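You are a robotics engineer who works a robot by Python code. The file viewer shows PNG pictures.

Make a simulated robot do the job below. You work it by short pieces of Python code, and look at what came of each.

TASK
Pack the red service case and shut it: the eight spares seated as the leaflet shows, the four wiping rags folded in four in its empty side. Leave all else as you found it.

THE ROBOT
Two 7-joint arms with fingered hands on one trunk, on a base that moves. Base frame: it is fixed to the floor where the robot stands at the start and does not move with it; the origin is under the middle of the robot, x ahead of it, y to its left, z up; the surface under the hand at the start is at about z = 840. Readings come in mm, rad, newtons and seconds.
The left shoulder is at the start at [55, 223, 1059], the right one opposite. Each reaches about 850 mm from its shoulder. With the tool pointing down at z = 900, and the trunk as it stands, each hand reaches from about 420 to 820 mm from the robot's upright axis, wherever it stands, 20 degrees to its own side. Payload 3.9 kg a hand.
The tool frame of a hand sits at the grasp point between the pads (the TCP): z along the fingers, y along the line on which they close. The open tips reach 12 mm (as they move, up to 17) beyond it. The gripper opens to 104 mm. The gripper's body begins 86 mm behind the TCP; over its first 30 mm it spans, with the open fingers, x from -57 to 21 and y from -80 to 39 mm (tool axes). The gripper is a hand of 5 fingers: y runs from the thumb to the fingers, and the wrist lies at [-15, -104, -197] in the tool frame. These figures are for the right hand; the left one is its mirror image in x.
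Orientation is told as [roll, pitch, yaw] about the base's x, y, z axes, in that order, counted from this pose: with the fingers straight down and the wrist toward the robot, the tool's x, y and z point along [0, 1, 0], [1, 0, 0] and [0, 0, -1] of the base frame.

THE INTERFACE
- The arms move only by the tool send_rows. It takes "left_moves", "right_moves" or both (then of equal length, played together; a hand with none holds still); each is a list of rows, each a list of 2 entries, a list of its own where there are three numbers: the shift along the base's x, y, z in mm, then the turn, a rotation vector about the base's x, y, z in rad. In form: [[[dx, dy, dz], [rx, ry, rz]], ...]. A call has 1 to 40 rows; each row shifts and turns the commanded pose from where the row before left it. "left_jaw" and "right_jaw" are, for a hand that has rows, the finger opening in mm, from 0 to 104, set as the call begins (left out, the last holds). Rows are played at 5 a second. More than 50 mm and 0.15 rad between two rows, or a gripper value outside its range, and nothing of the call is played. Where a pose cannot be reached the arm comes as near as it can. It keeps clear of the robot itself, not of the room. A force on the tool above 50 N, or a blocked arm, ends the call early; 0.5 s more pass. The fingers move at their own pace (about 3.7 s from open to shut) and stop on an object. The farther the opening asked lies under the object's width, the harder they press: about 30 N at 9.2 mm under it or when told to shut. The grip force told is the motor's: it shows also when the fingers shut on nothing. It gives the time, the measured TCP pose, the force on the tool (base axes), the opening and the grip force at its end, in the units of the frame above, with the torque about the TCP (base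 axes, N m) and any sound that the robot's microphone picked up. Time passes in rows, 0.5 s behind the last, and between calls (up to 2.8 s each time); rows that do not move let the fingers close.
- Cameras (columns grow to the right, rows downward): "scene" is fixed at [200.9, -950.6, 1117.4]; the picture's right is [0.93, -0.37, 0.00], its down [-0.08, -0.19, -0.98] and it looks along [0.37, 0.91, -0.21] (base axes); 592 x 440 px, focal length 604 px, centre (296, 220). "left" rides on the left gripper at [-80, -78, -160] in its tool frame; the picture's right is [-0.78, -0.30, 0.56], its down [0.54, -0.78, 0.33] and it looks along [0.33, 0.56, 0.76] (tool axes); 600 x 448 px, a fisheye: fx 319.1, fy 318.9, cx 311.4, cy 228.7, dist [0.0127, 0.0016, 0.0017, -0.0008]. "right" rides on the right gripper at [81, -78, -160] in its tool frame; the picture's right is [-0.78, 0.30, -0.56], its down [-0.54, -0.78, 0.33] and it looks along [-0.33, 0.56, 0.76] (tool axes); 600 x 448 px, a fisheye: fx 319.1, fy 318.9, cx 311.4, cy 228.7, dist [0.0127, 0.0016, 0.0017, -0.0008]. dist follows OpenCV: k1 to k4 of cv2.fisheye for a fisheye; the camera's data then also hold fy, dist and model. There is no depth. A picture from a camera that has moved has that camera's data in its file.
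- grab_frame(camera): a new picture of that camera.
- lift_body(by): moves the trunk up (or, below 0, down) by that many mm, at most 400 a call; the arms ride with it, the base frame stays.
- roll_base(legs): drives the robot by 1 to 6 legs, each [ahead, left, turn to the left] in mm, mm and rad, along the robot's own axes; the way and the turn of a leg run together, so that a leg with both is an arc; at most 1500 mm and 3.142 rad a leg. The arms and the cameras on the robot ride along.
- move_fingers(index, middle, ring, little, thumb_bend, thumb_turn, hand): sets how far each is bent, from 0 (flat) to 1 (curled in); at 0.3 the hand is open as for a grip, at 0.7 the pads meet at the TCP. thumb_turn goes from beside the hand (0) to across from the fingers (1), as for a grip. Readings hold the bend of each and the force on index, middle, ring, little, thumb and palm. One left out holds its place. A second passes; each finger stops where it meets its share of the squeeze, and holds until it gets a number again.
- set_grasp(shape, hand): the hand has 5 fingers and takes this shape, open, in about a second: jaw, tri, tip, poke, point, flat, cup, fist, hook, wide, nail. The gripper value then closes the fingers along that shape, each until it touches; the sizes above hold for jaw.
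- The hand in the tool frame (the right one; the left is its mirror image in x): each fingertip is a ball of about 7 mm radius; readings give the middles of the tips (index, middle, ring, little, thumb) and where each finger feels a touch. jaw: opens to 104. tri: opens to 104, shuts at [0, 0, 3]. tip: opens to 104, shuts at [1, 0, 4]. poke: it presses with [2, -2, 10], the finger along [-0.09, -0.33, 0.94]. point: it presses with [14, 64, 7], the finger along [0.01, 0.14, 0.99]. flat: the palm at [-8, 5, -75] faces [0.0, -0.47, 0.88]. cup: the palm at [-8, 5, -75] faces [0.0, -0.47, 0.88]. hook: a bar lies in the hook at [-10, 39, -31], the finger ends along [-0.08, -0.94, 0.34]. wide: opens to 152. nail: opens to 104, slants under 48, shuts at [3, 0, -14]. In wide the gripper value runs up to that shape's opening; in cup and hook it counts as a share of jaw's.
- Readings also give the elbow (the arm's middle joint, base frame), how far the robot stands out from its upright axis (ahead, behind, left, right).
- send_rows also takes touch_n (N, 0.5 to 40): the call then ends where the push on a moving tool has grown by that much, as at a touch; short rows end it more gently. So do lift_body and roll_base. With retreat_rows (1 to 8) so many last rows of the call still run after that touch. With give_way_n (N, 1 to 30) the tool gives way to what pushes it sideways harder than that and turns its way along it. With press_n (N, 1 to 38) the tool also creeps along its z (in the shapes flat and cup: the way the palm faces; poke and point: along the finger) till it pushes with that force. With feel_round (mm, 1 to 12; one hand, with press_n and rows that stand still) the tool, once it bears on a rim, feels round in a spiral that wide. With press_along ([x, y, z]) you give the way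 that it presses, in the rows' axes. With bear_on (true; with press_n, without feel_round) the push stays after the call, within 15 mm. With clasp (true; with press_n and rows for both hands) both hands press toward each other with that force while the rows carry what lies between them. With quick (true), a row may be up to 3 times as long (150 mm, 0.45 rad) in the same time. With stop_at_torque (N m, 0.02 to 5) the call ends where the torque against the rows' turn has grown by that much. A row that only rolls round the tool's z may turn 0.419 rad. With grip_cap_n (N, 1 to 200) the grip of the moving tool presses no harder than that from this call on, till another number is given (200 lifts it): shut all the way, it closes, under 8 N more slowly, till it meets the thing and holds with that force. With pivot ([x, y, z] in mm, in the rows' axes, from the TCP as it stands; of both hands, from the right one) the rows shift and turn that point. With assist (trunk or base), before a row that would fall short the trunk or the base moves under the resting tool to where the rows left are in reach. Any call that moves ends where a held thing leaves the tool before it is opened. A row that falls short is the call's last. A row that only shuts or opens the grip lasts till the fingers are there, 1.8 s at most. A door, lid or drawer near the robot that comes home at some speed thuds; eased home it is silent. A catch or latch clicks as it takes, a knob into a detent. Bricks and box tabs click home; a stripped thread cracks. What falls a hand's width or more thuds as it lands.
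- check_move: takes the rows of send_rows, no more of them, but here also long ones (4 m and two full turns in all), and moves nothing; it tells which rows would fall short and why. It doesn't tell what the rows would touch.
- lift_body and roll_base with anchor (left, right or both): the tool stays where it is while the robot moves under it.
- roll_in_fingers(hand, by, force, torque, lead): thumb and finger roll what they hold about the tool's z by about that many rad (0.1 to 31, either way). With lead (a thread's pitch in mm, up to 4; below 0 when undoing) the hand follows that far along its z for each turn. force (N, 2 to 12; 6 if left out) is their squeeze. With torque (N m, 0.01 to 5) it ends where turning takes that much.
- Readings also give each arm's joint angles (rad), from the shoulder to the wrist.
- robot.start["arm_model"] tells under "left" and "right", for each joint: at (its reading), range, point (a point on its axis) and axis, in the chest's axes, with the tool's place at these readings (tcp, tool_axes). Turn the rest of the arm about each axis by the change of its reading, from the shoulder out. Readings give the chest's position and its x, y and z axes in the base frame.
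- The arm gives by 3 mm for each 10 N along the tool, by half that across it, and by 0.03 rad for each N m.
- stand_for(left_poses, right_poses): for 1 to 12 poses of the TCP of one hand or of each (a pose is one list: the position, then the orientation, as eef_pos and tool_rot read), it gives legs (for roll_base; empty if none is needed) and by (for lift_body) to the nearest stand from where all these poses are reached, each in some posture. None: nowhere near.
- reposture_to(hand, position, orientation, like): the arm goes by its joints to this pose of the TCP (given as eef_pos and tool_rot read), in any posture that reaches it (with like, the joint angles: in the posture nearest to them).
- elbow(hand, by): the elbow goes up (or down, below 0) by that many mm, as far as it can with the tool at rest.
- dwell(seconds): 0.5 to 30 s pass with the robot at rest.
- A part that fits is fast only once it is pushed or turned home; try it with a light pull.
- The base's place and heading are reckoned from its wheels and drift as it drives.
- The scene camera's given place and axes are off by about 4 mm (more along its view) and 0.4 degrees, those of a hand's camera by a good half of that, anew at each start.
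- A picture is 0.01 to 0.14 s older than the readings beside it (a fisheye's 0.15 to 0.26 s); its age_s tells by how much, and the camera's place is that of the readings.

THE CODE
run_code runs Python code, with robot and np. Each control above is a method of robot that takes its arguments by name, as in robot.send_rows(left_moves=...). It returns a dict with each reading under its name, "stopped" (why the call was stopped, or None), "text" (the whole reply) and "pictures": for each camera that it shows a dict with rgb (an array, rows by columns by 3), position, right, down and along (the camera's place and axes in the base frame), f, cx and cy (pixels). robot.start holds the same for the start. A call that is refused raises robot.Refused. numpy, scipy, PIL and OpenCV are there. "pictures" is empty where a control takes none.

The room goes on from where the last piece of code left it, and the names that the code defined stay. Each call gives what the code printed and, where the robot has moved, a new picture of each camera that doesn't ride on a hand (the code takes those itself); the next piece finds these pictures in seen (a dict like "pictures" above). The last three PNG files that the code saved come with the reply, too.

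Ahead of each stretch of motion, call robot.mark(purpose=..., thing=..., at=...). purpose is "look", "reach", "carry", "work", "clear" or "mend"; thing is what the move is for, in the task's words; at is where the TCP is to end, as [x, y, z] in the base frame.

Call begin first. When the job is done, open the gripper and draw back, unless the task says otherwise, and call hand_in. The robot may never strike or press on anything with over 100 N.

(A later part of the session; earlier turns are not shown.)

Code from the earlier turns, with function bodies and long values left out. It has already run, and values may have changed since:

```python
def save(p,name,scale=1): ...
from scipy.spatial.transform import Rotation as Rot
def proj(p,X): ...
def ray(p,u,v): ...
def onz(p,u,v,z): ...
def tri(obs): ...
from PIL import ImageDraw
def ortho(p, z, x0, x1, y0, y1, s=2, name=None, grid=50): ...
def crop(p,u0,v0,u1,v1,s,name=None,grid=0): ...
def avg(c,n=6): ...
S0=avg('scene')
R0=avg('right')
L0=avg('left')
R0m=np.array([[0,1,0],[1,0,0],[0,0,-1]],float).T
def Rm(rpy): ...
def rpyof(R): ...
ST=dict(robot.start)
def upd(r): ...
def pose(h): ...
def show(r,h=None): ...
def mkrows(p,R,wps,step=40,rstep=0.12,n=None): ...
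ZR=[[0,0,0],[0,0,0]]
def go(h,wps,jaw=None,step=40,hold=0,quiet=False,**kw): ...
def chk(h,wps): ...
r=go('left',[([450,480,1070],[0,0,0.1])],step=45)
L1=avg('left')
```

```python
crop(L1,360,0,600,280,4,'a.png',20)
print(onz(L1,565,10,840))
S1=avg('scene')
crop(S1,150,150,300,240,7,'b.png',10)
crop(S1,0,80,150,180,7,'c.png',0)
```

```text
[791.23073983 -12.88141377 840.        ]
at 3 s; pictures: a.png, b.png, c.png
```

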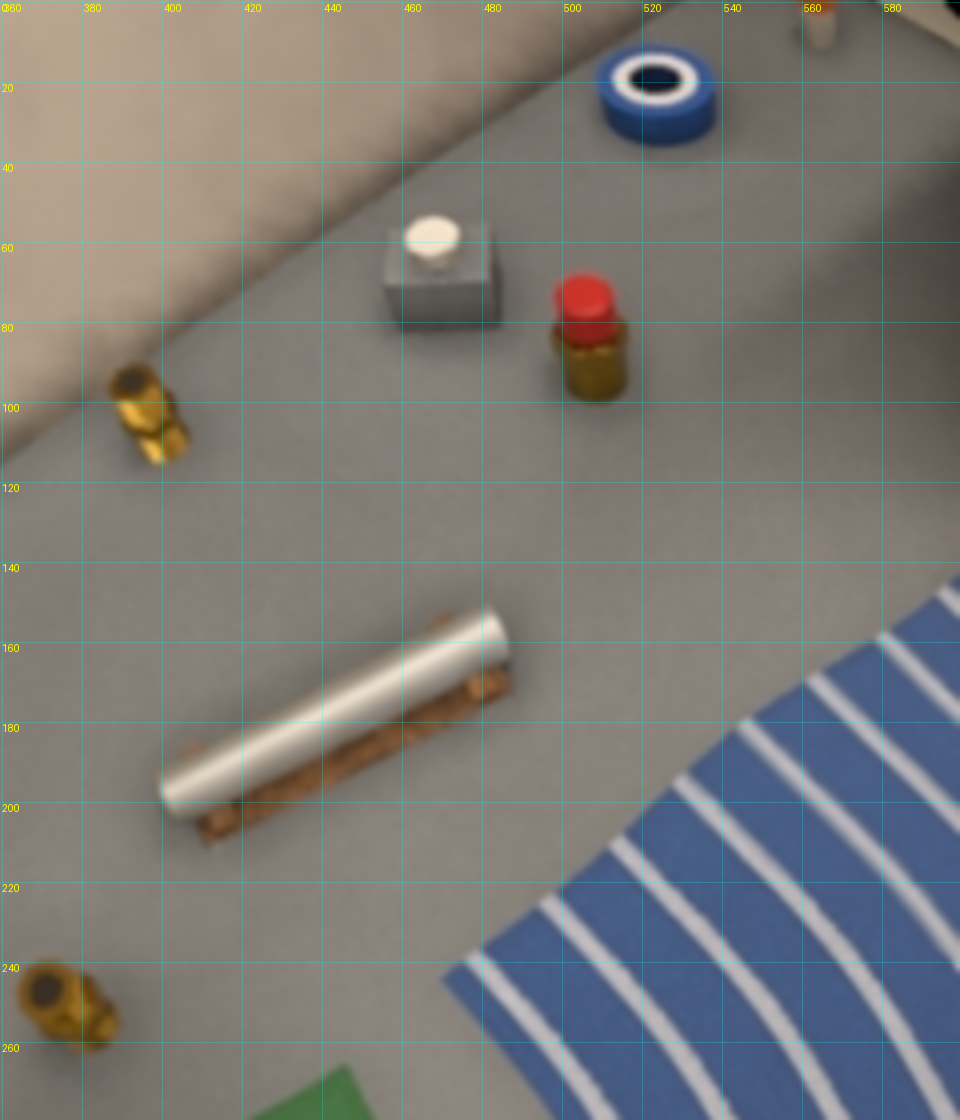

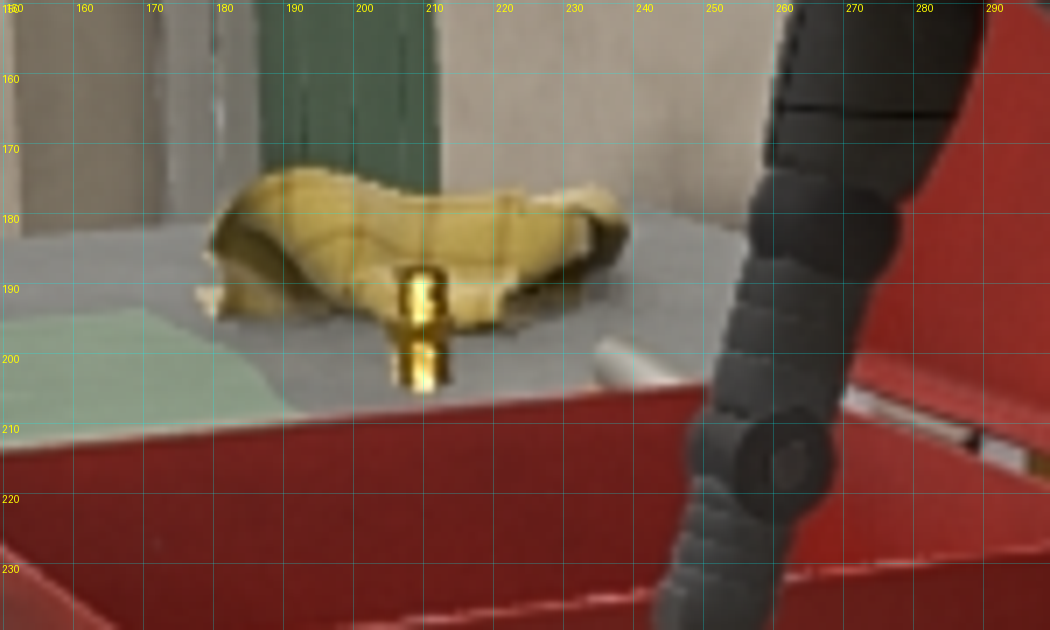

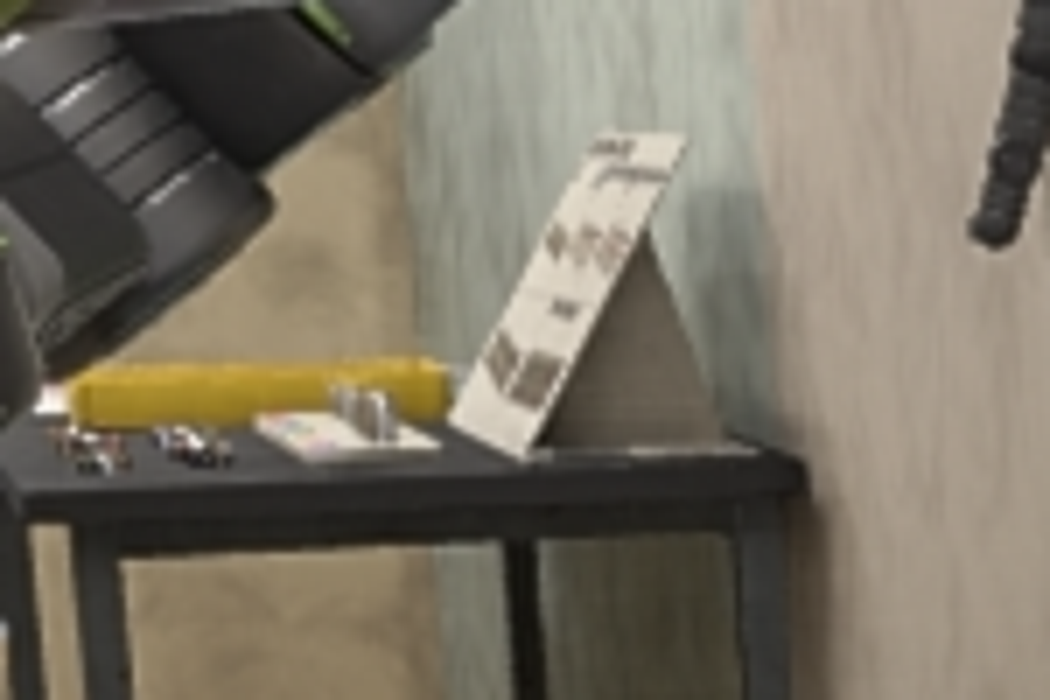

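```python
for ps in ([[795,-15,870,0,0,-1.2]],[[795,-15,870,0,0,-0.7]],[[795,-15,870,0,-0.4,-0.9]],[[800,85,855,0,0,-0.6]],[[768,372,870,0,0,0]],[[560,-285,890,0,0,0]],[[560,-285,890,0,0,-0.7]],[[1000,0,870,0,0,0]],[[900,200,870,0,0,0]]):
    try:
        r=robot.stand_for(left_poses=ps); print(ps,r['text'])
    except Exception as e: print(ps,e)
chk('left',[([640,320,1010],[0,0,-0.6])])
chk('left',[([795,-15,870],[0,0,-0.9])])
```

```text
[[795, -15, 870, 0, 0, -1.2]] legs: [[150.0, -75.0, 0.0], [0.0, 0.0, -0.262]]
by: 0.0
[[795, -15, 870, 0, 0, -0.7]] legs: [[150.0, 0.0, 0.0], [0.0, 0.0, -0.262]]
by: 0.0
[[795, -15, 870, 0, -0.4, -0.9]] legs: [[150.0, 0.0, 0.0]]
by: 0.0
[[800, 85, 855, 0, 0, -0.6]] legs: [[150.0, 0.0, 0.0], [0.0, 0.0, -0.262]]
by: 0.0
[[768, 372, 870, 0, 0, 0]] legs: [[150.0, 0.0, 0.0]]
by: 0.0
[[560, -285, 890, 0, 0, 0]] legs: [[75.0, -150.0, 0.0]]
by: 0.0
[[560, -285, 890, 0, 0, -0.7]] legs: [[75.0, -75.0, 0.0]]
by: 0.0
[[1000, 0, 870, 0, 0, 0]] legs: [[150.0, -150.0, 0.0], [0.0, 0.0, -0.524]]
by: 0.0
[[900, 200, 870, 0, 0, 0]] legs: [[150.0, -75.0, 0.0], [0.0, 0.0, -0.524]]
by: 0.0
6 every row is in reach
left fingertips at the last pose, as now bent (base frame): [[684.0, 283.0, 1007.0], [695.0, 296.0, 1006.0], [705.0, 310.0, 1010.0], [711.0, 324.0, 1029.0], [591.0, 354.0, 1008.0]]
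15 left hand would fall short: row 13, 14, 15 (row 13: the arm is stretched; short by 5.0 mm and 0.0 rad; no clear posture reaches the last pose from here; it does with the base 100.0 mm ahead and 0.0 to the left and the trunk moved by -150.0; with assist the robot looks for a place from which the rows are in reach)
left fingertips at the last pose, as now bent (base frame): [[825.0, -63.0, 867.0], [839.0, -53.0, 866.0], [853.0, -43.0, 870.0], [863.0, -32.0, 889.0], [757.0, 32.0, 868.0]]
at 3 s; pictures: scene
```

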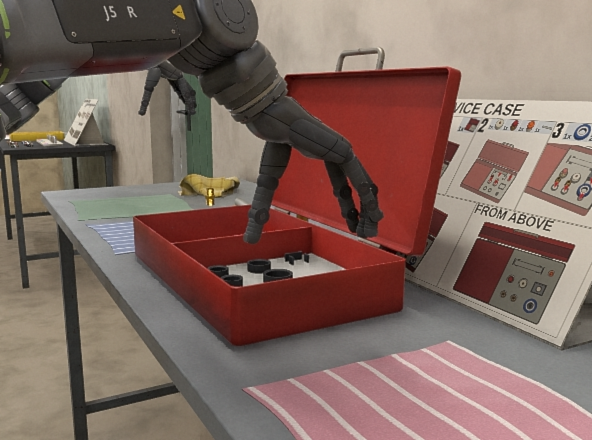

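```python
robot.mark(purpose='reach',thing='red-capped spare',at=[640,300,990])
r=go('left',[([640,300,990],[0,0,-0.6])],step=45)
L2=avg('left');save(L2,'a.png',2)
ortho(L2,840,400,950,-300,550,1.4,'b.png')
```

```text
t 5.3 stopped: None
left pos [639.4 300.  990.1] rot [ 0.007  0.002 -0.6  ] F [0.1, 0.0, 0.1] w 103.8 gf 0.0 ff [0.0, 0.0, 0.0, 0.0, 0.1, 0.1]
   q [1.785, 0.827, -1.225, 1.203, 1.604, -1.318, -0.232] elb [289.0, 452.0, 1080.0]
  >> left joints allow a turn about the tool's z of: [0.873, -2.618]
at 5 s; pictures: scene, a.png, b.png
```

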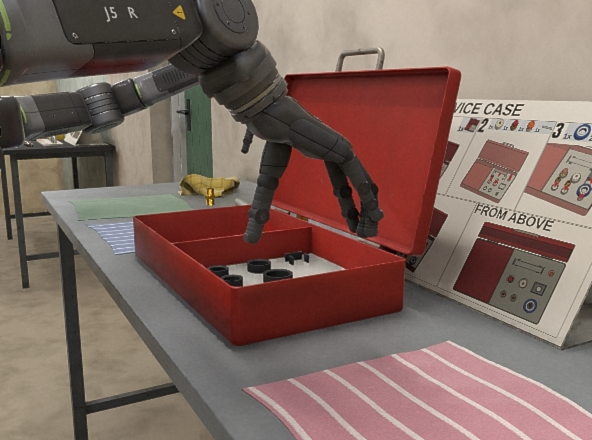

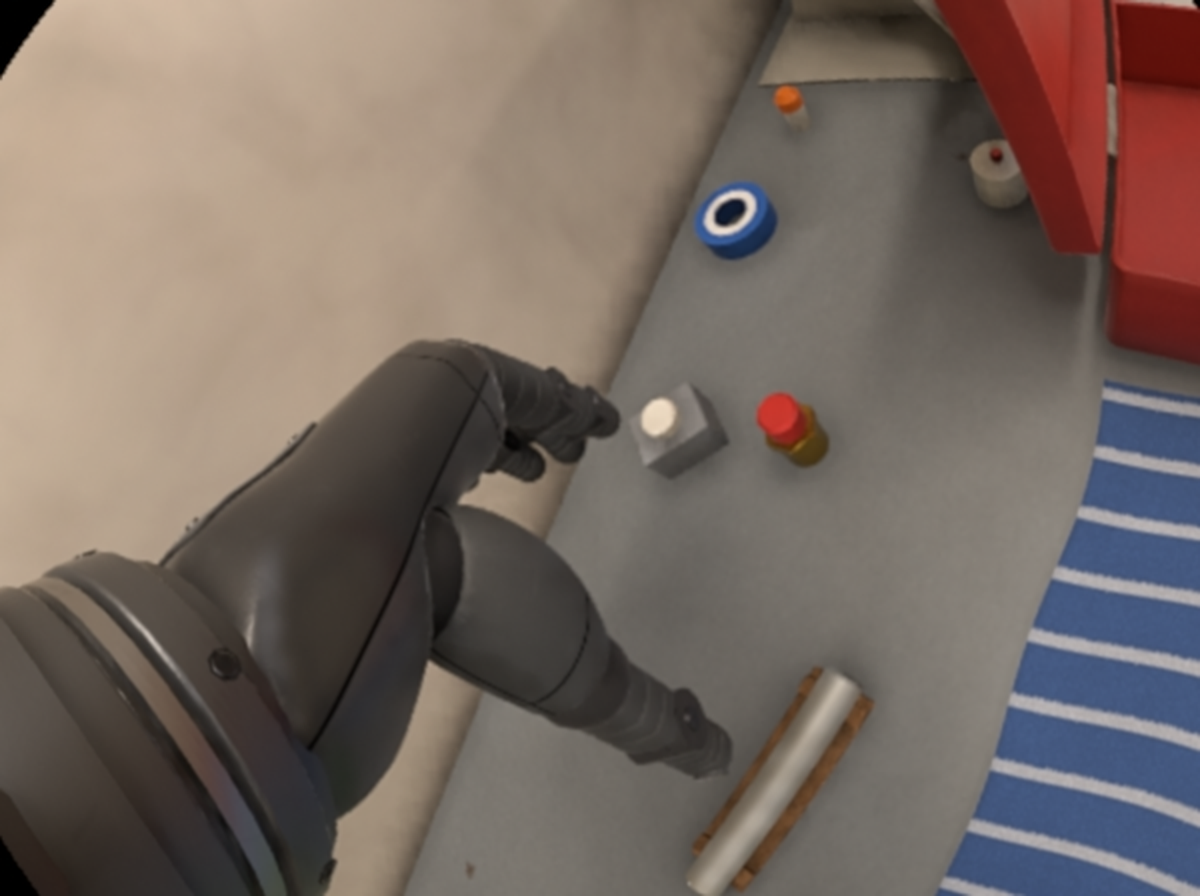

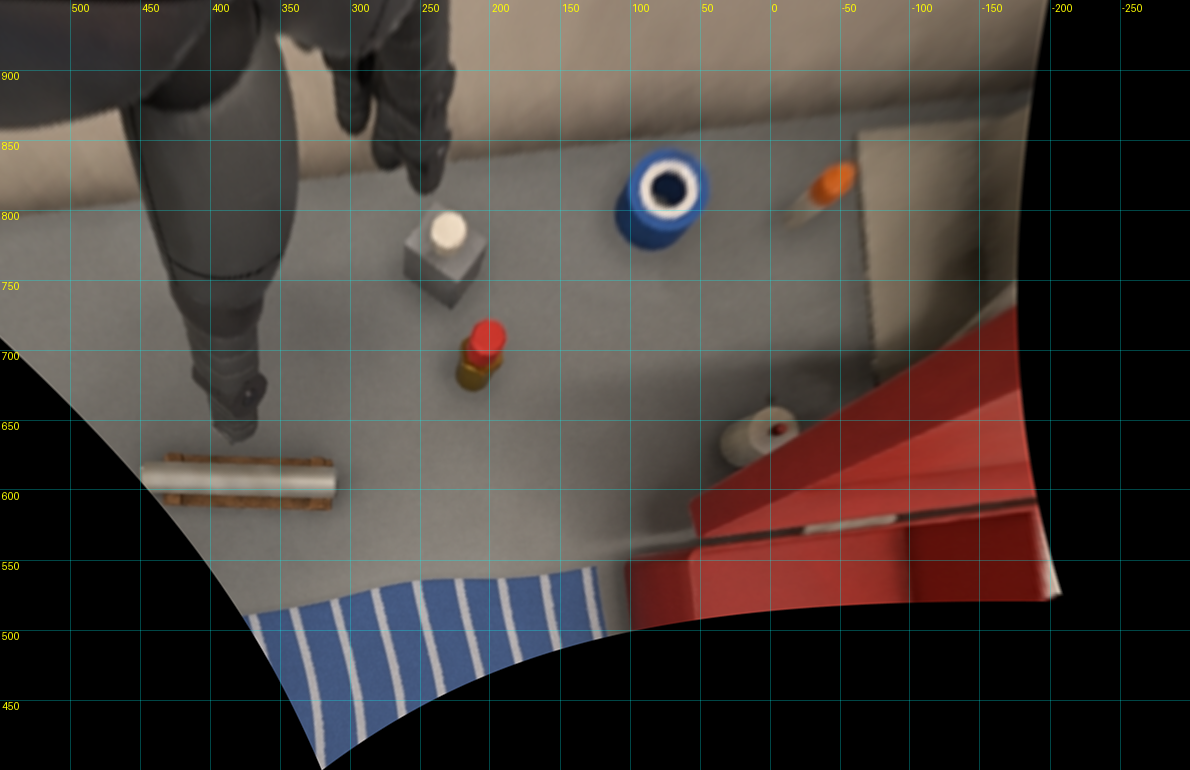

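```python
crop(L2,330,20,600,260,4.5,'a.png',10)
crop(L2,290,170,450,448,4,'b.png',10)
crop(L0,280,100,600,448,3.2,'c.png',20)
```

```text
at 5 s; pictures: a.png, b.png, c.png
```

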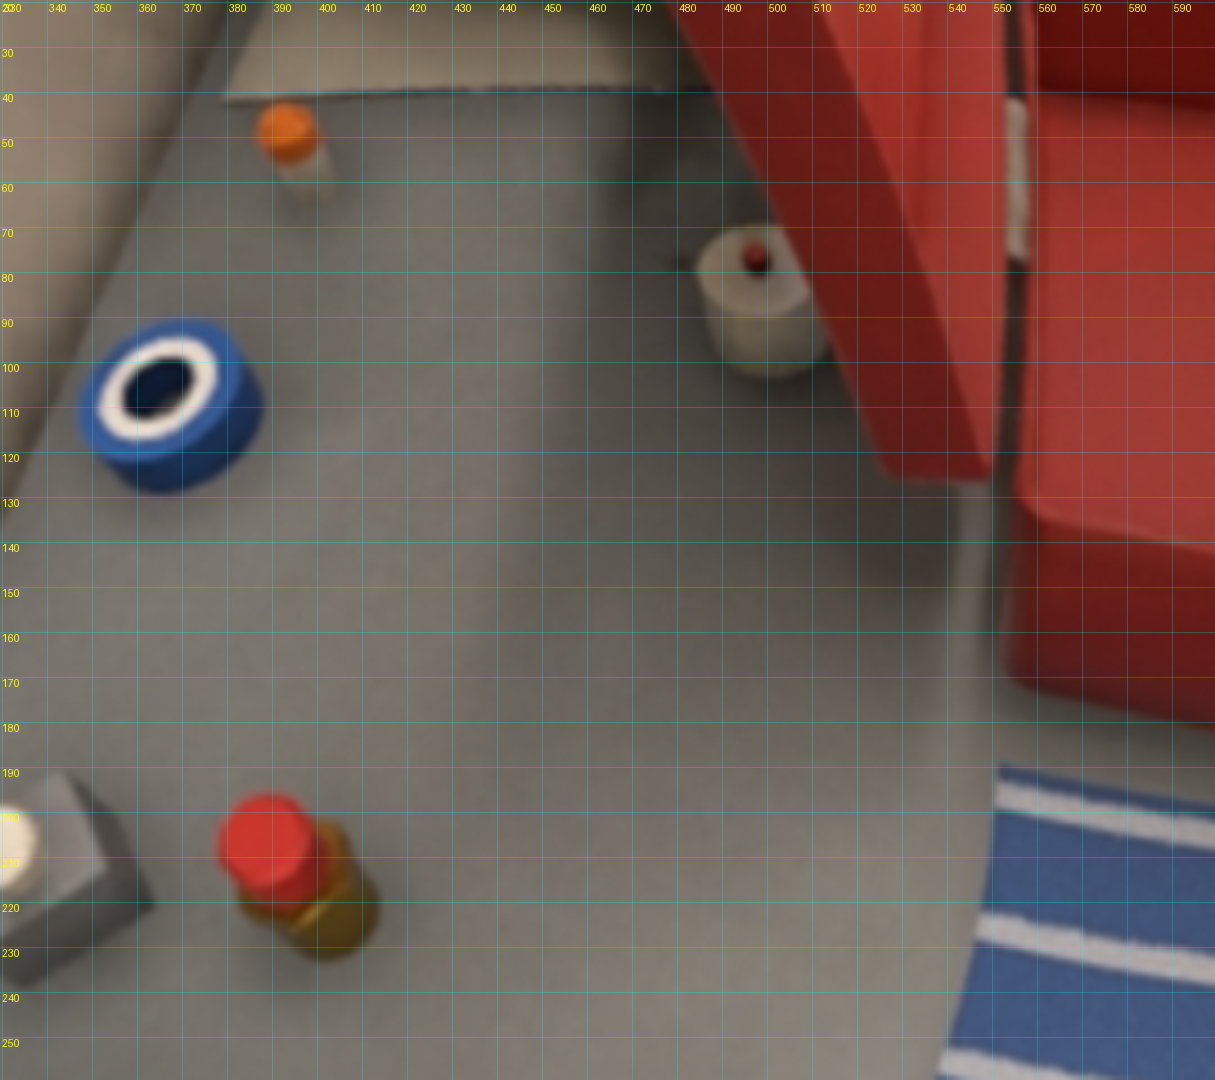

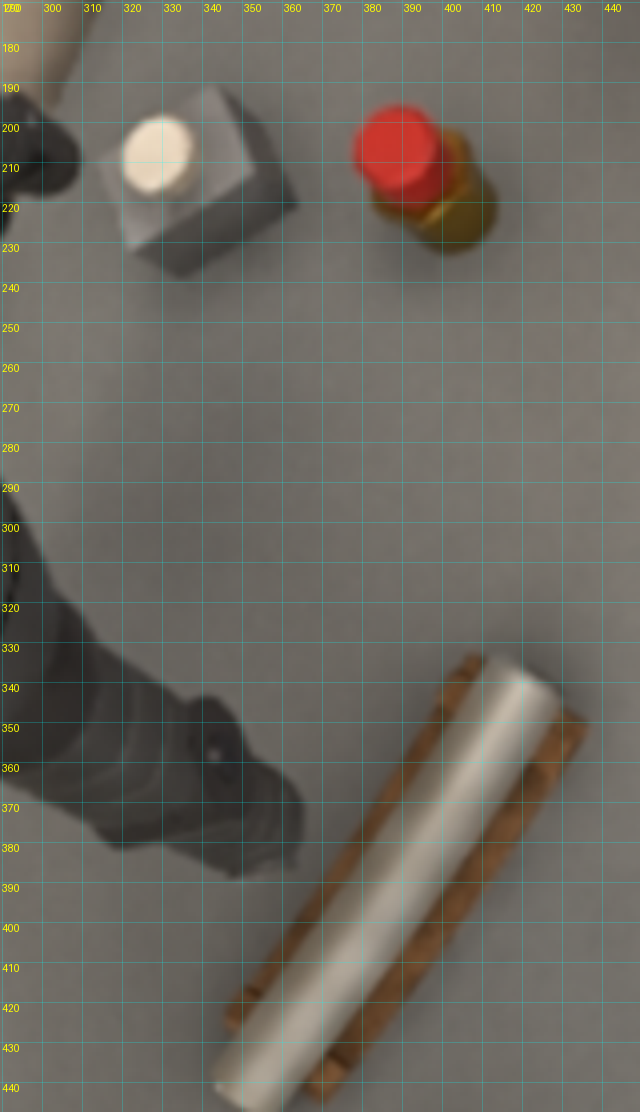

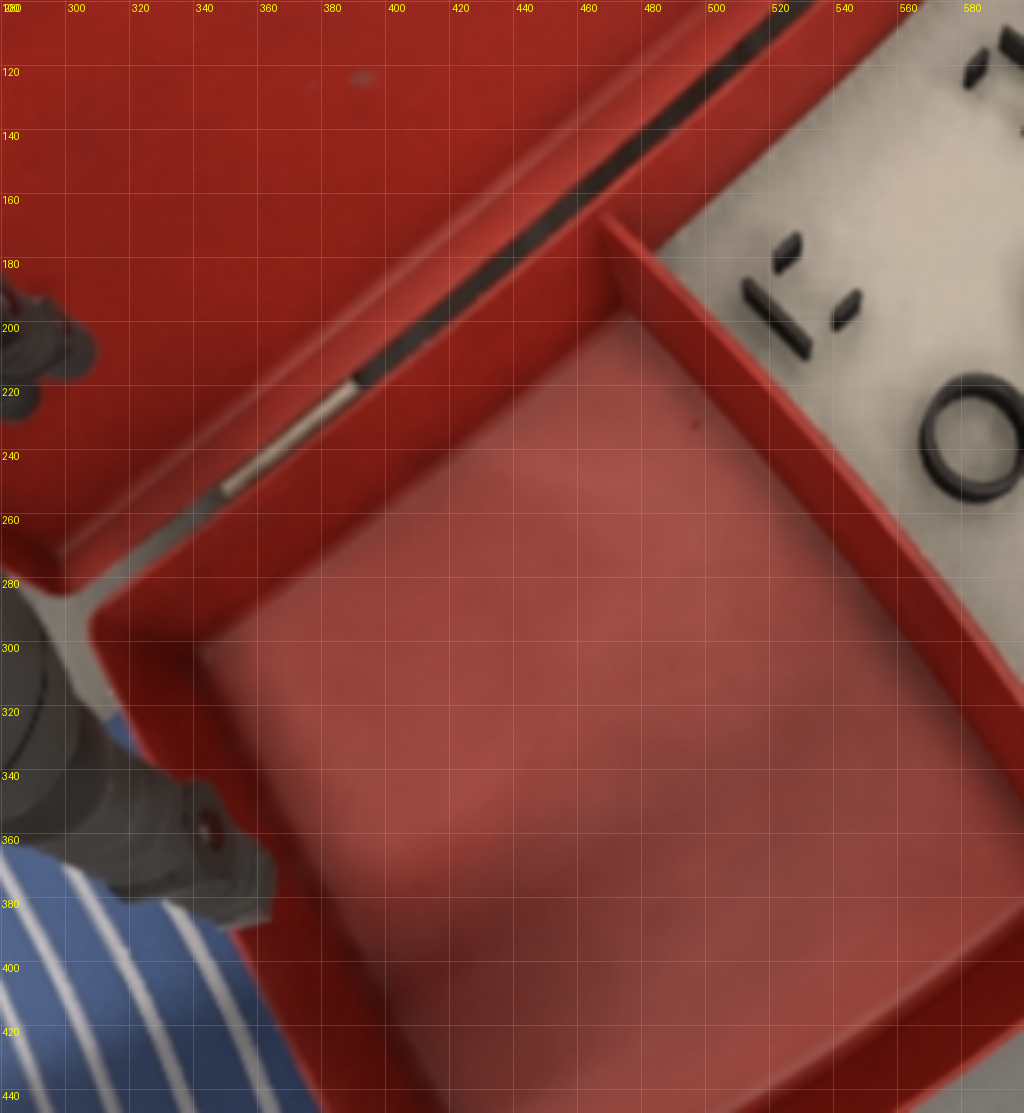

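```python
print('blue rag corner',tri([(L1,470.5,244),(L0,205,397)]))
print('green corner',tri([(L1,446,266),(L0,192,410)]))
print('red top',tri([(L1,505.5,73.5),(L2,388,206)]))
print('block button',tri([(L1,467.5,58.5),(L2,328.5,208)]))
print('block bottom c',tri([(L1,484.7,81),(L2,364,221)]),tri([(L1,459,82),(L2,334.5,239)]))
print('block top c',tri([(L1,482,69.5),(L2,353,212.5)]),tri([(L1,455.5,71),(L2,322,232.5)]),tri([(L1,481,55.5),(L2,343.5,190.5)]))
print('tape top',tri([(L1,523.3,19.3),(L2,364.5,106)]))
print('brass1 top',tri([(L1,371,247),(S1,209.7,188)]))
print('brass2 top',onz(L1,392.5,94.5,878),onz(L1,392.5,94.5,882))
print('lid bottom-left',tri([(L0,299,286),(L2,549.5,126)]), onz(L2,527,125,908))
print('case back-left top',tri([(L0,307,294),(L2,556,131)]))
print('hinge',tri([(L0,349.5,254),(L2,555.5,77)]),tri([(L0,390.5,220),(L2,555,41.5)]))
for z in (862,866,870,874): print('white top',z,onz(L2,497,79.5,z).round(1),'orange top',onz(L2,393,47,z+12).round(1))
def cyl(p,c,r,z0,z1,d,u0,v0,s,col=(0,255,0,255)):
    t=np.linspace(0,2*np.pi,60)
    for z in (z0,z1):
        uv=proj(p,np.stack([c[0]+r*np.cos(t),c[1]+r*np.sin(t),z+0*t],-1))
        d.line([((u-u0+.5)*s,(v-v0+.5)*s) for u,v in uv],fill=col)
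def overlay(p,box,s,cyls=(),polys=(),name='a.png',grid=0):
    im=crop(p,*box,s,grid=grid);d=ImageDraw.Draw(im,'RGBA')
    for c in cyls: cyl(p,c[:2],c[2],c[3],c[4],d,box[0],box[1],s)
    for pl in polys:
        pl=np.array(pl,float)
        pts=np.concatenate([np.linspace(a,b,12) for a,b in zip(pl[:-1],pl[1:])])
        d.line([((u-box[0]+.5)*s,(v-box[1]+.5)*s) for u,v in proj(p,pts)],fill=(0,255,255,255))
    if name: im.save(name)
    return im
for y in (100,200,300,400,500):
    r=robot.stand_for(left_poses=[[1000,y,870,0,0,0]]); print(y,r['text'].replace('\n',' '))
```

```text
blue rag corner (array([511.6, 383. , 838.5]), [[0.0, 0.1], [-0.0, -0.0]])
green corner (array([498.4, 422.8, 840.9]), [[0.4, 0.8], [-0.3, -0.6]])
red top (array([684.9, 212.7, 883.7]), [[0.8, 0.2], [-1.1, 0.4]])
block button (array([756.1, 235.9, 877. ]), [[0.6, 0.3], [-0.8, 0.1]])
block bottom c (array([727.8, 229.1, 843.5]), [[0.6, 0.2], [-0.8, 0.2]]) (array([756.1, 262.6, 840.2]), [[0.7, 0.4], [-1.1, 0.1]])
block top c (array([729.4, 228.6, 867.9]), [[0.3, 0.2], [-0.5, 0.1]]) (array([755.5, 263.1, 867.1]), [[0.3, 0.2], [-0.5, 0.0]]) (array([759.1, 208.8, 865. ]), [[1.0, 0.4], [-1.5, 0.3]])
tape top (array([802.8,  82.7, 853.6]), [[0.5, 0.1], [-0.5, 0.3]])
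brass1 top (array([553.4, 495.5, 881.6]), [[-0.4, -1.3], [-0.6, 0.3]])
brass2 top [771.16705644 371.91632949 878.        ] [766.72851508 372.15822621 882.        ]
lid bottom-left (array([557.2, 107.4, 917.6]), [[0.1, 0.3], [-0.3, -0.3]]) [577.7615833  105.50097063 908.        ]
case back-left top (array([550.3, 105.8, 909.9]), [[-0.2, -1.0], [1.0, 0.8]])
hinge (array([561.2,  47.3, 913.1]), [[-0.1, -0.5], [0.4, 0.3]]) (array([567.7,  -2.2, 913.8]), [[-0.2, -0.6], [0.4, 0.3]])
white top 862 [635.3  18.1 862. ] orange top [789.8 -13.6 874. ]
white top 866 [633.8  21.7 866. ] orange top [786.   -9.4 878. ]
white top 870 [632.3  25.3 870. ] orange top [782.2  -5.2 882. ]
white top 874 [630.8  28.8 874. ] orange top [778.5  -1.  886. ]
100 legs: [[150.0, -75.0, 0.0], [0.0, 0.0, -0.524]] by: 0.0
200 legs: [[225.0, -75.0, 0.0], [0.0, 0.0, -0.524]] by: 200.0
300 legs: [[150.0, 75.0, 0.0], [0.0, 0.0, -1.047]] by: 200.0
400 legs: None by: None
500 legs: None by: None
at 5 s; pictures: scene
```

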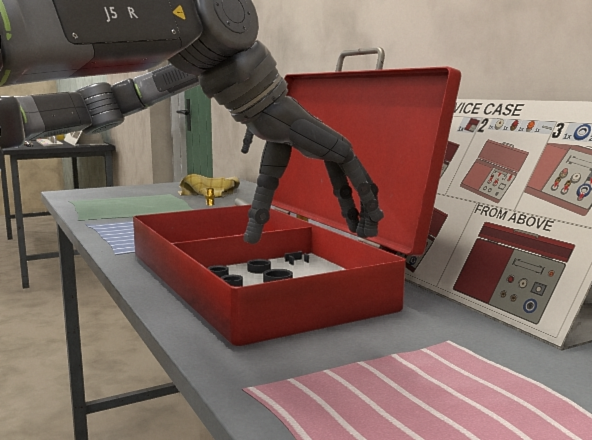

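```python
cy=[(684.5,213,11,866,884),(684.5,213,12,840,858),(684.5,213,15.5,858,866),(632.5,21,17.5,840,866),(801,85,27,840,857),(794,-14,7,840,862),(794,-14,9,862,874),(553,496,10,840,880),(768,372,10,840,880)]
overlay(L2,(330,20,600,260),4.5,cy,name='a.png')
overlay(L1,(350,0,600,280),4,cy,name='b.png')
```

```text
at 5 s; pictures: a.png, b.png
```

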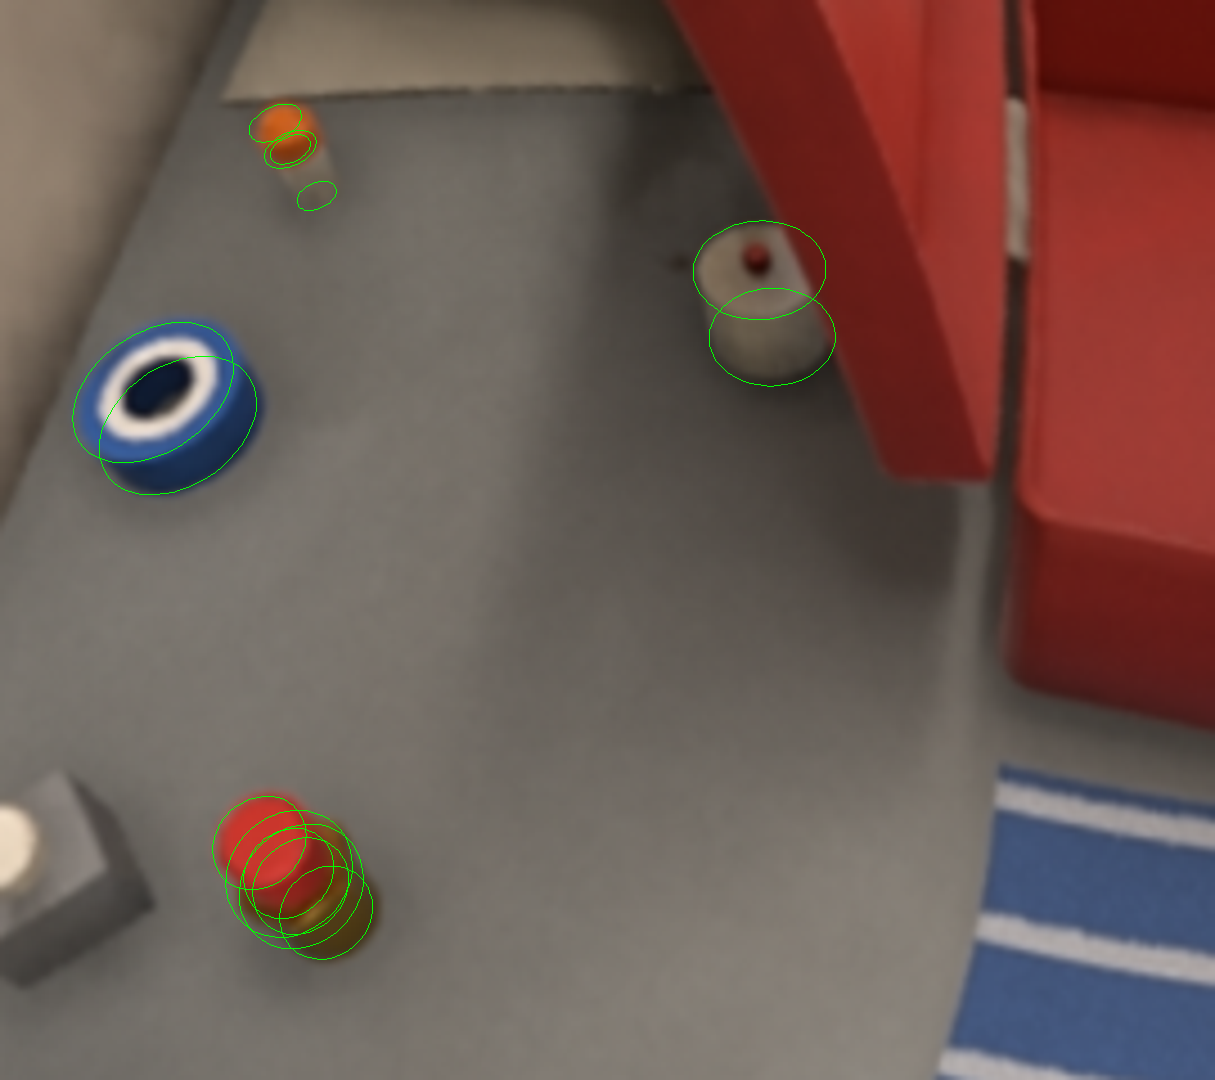

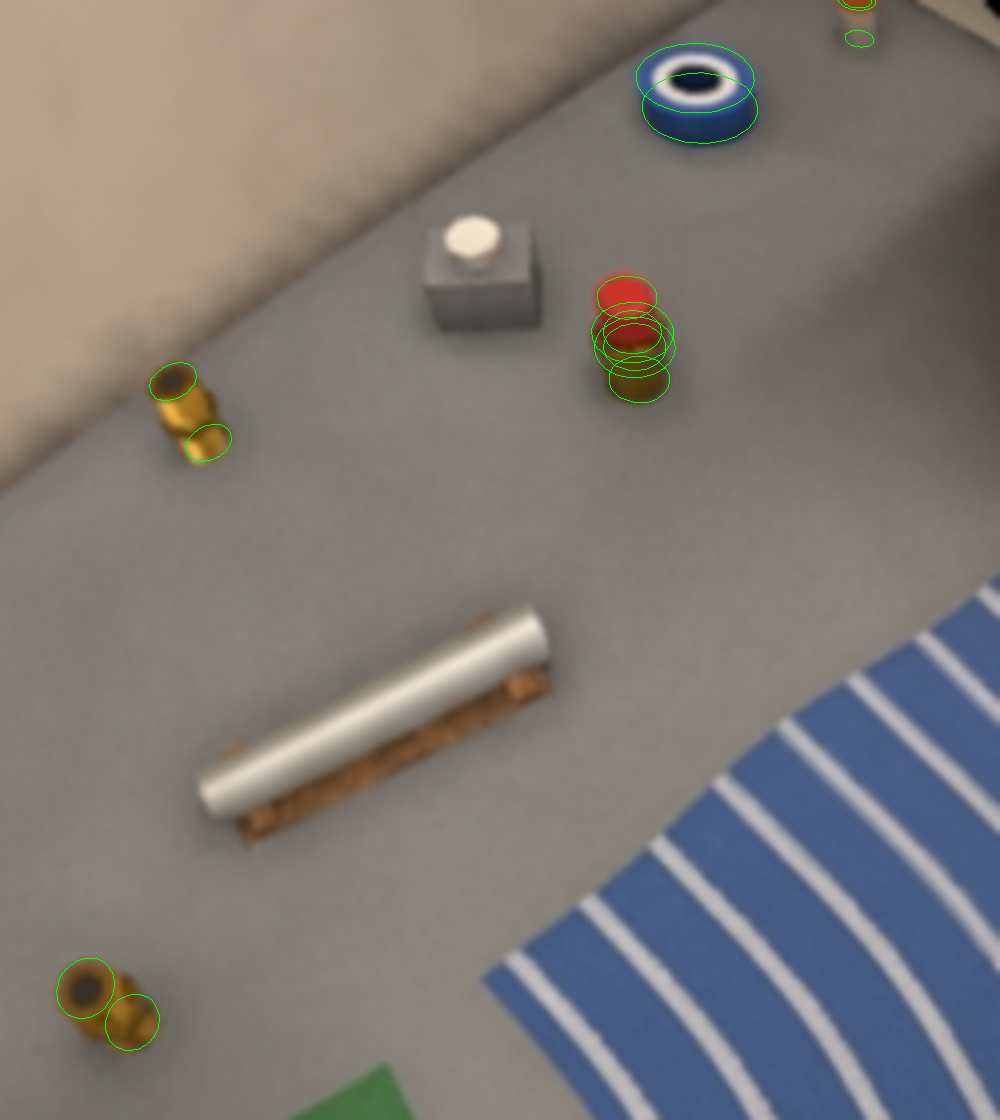

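```python
crop(R0,0,50,260,320,4.5,'a.png',10)
crop(S0,200,235,360,295,7,'b.png',10)
crop(L0,490,90,600,270,6,'c.png',10)
```

```text
at 5 s; pictures: a.png, b.png, c.png
```

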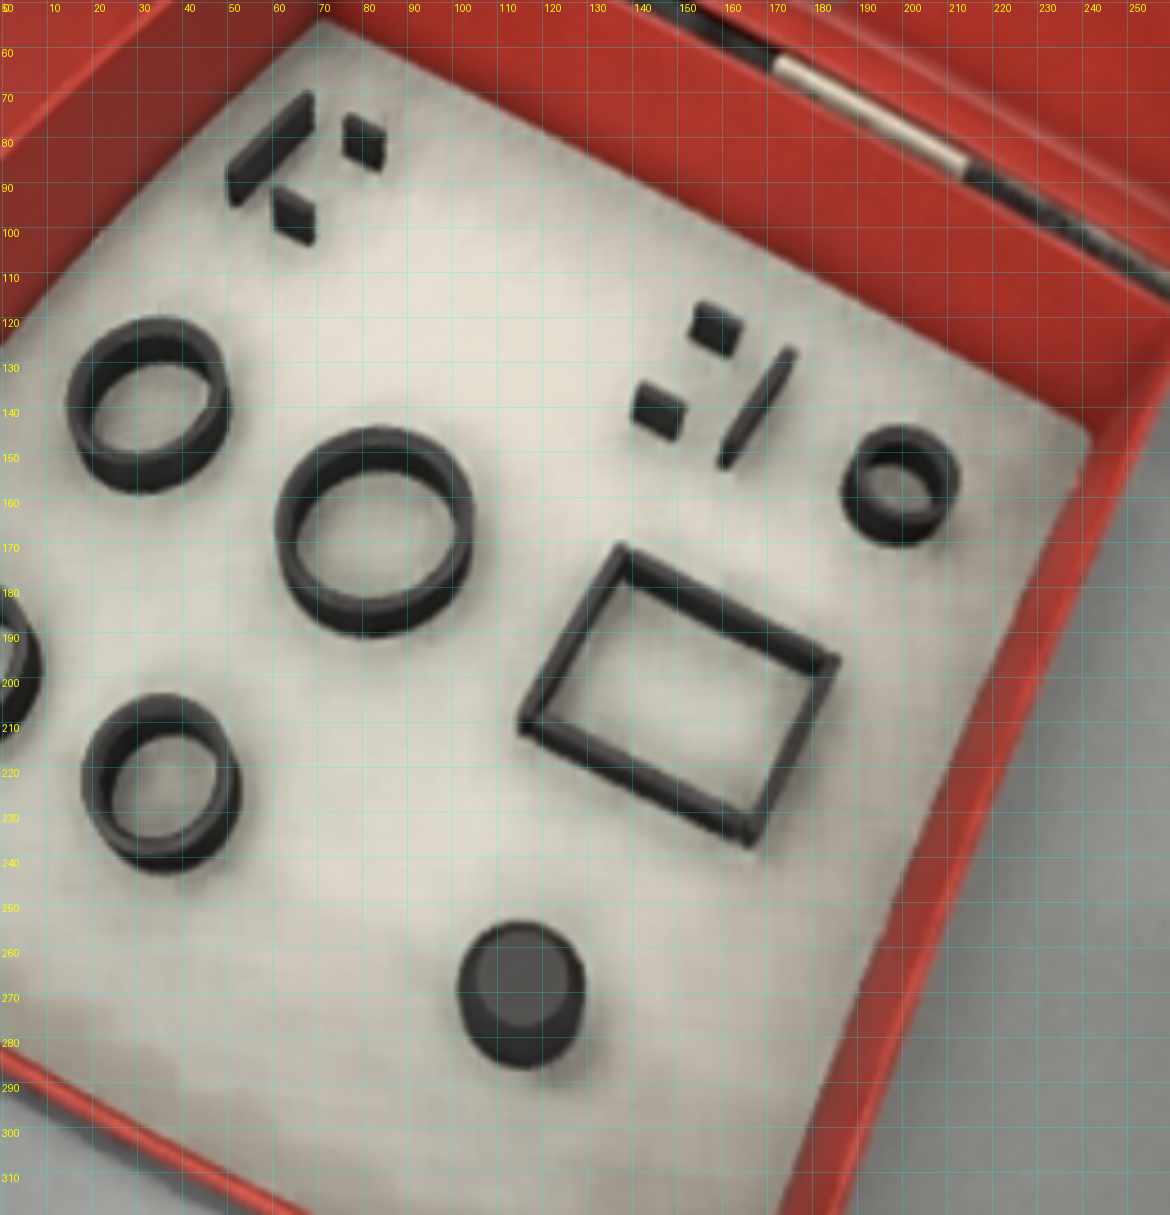

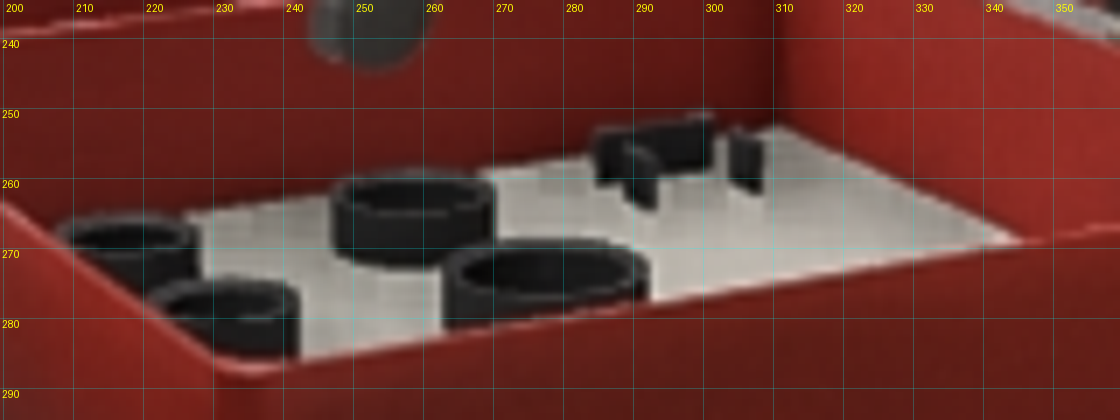

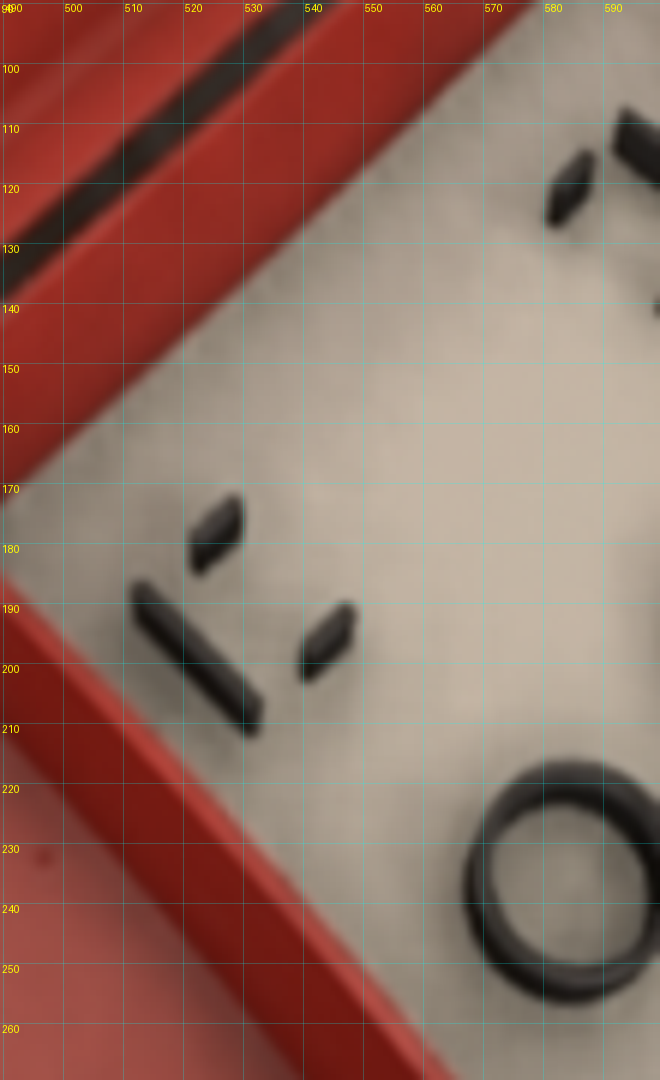

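```python
print('foam corner',tri([(S0,311,252.5),(R0,71,54)]))
print('ring top',tri([(S0,258.5,262),(R0,32.5,136.3),(L0,586,234.5)]), tri([(R0,32.5,136.3),(L0,586,234.5)]))
print('wall top far',tri([(S0,300,251),(R0,68,70.5),(L0,513,187)]),tri([(R0,68,70.5),(L0,513,187)]))
print('wall bottom near',tri([(S0,285.5,261),(R0,51.5,95),(L0,531.5,212)]))
a=ortho(R0,875,340,610,-350,-70,4,'a.png',20)
a=ortho(R0,862,340,610,-350,-70,4,'b.png',20)
a=ortho(L0,875,340,610,-350,-70,4,'c.png',20)
```

```text
foam corner (array([573.6, -85.4, 860.6]), [[-1.5, 0.8], [1.8, -1.6]])
ring top (array([ 464.1, -148.3,  874.8]), [[-1.3, -0.1], [3.6, -2.1], [0.2, 2.3]]) (array([ 462.9, -148.1,  876. ]), [[2.3, -2.1], [1.0, 3.1]])
wall top far (array([ 541.8, -117.4,  876.2]), [[-1.2, -0.4], [3.2, -0.7], [-0.3, 2.1]]) (array([ 539.8, -117.4,  878.9]), [[1.8, -1.6], [0.8, 2.4]])
wall bottom near (array([ 515.4, -120.5,  863.6]), [[-2.0, -0.3], [3.9, -1.0], [-0.7, 1.5]])
at 5 s; pictures: a.png, b.png, c.png
```

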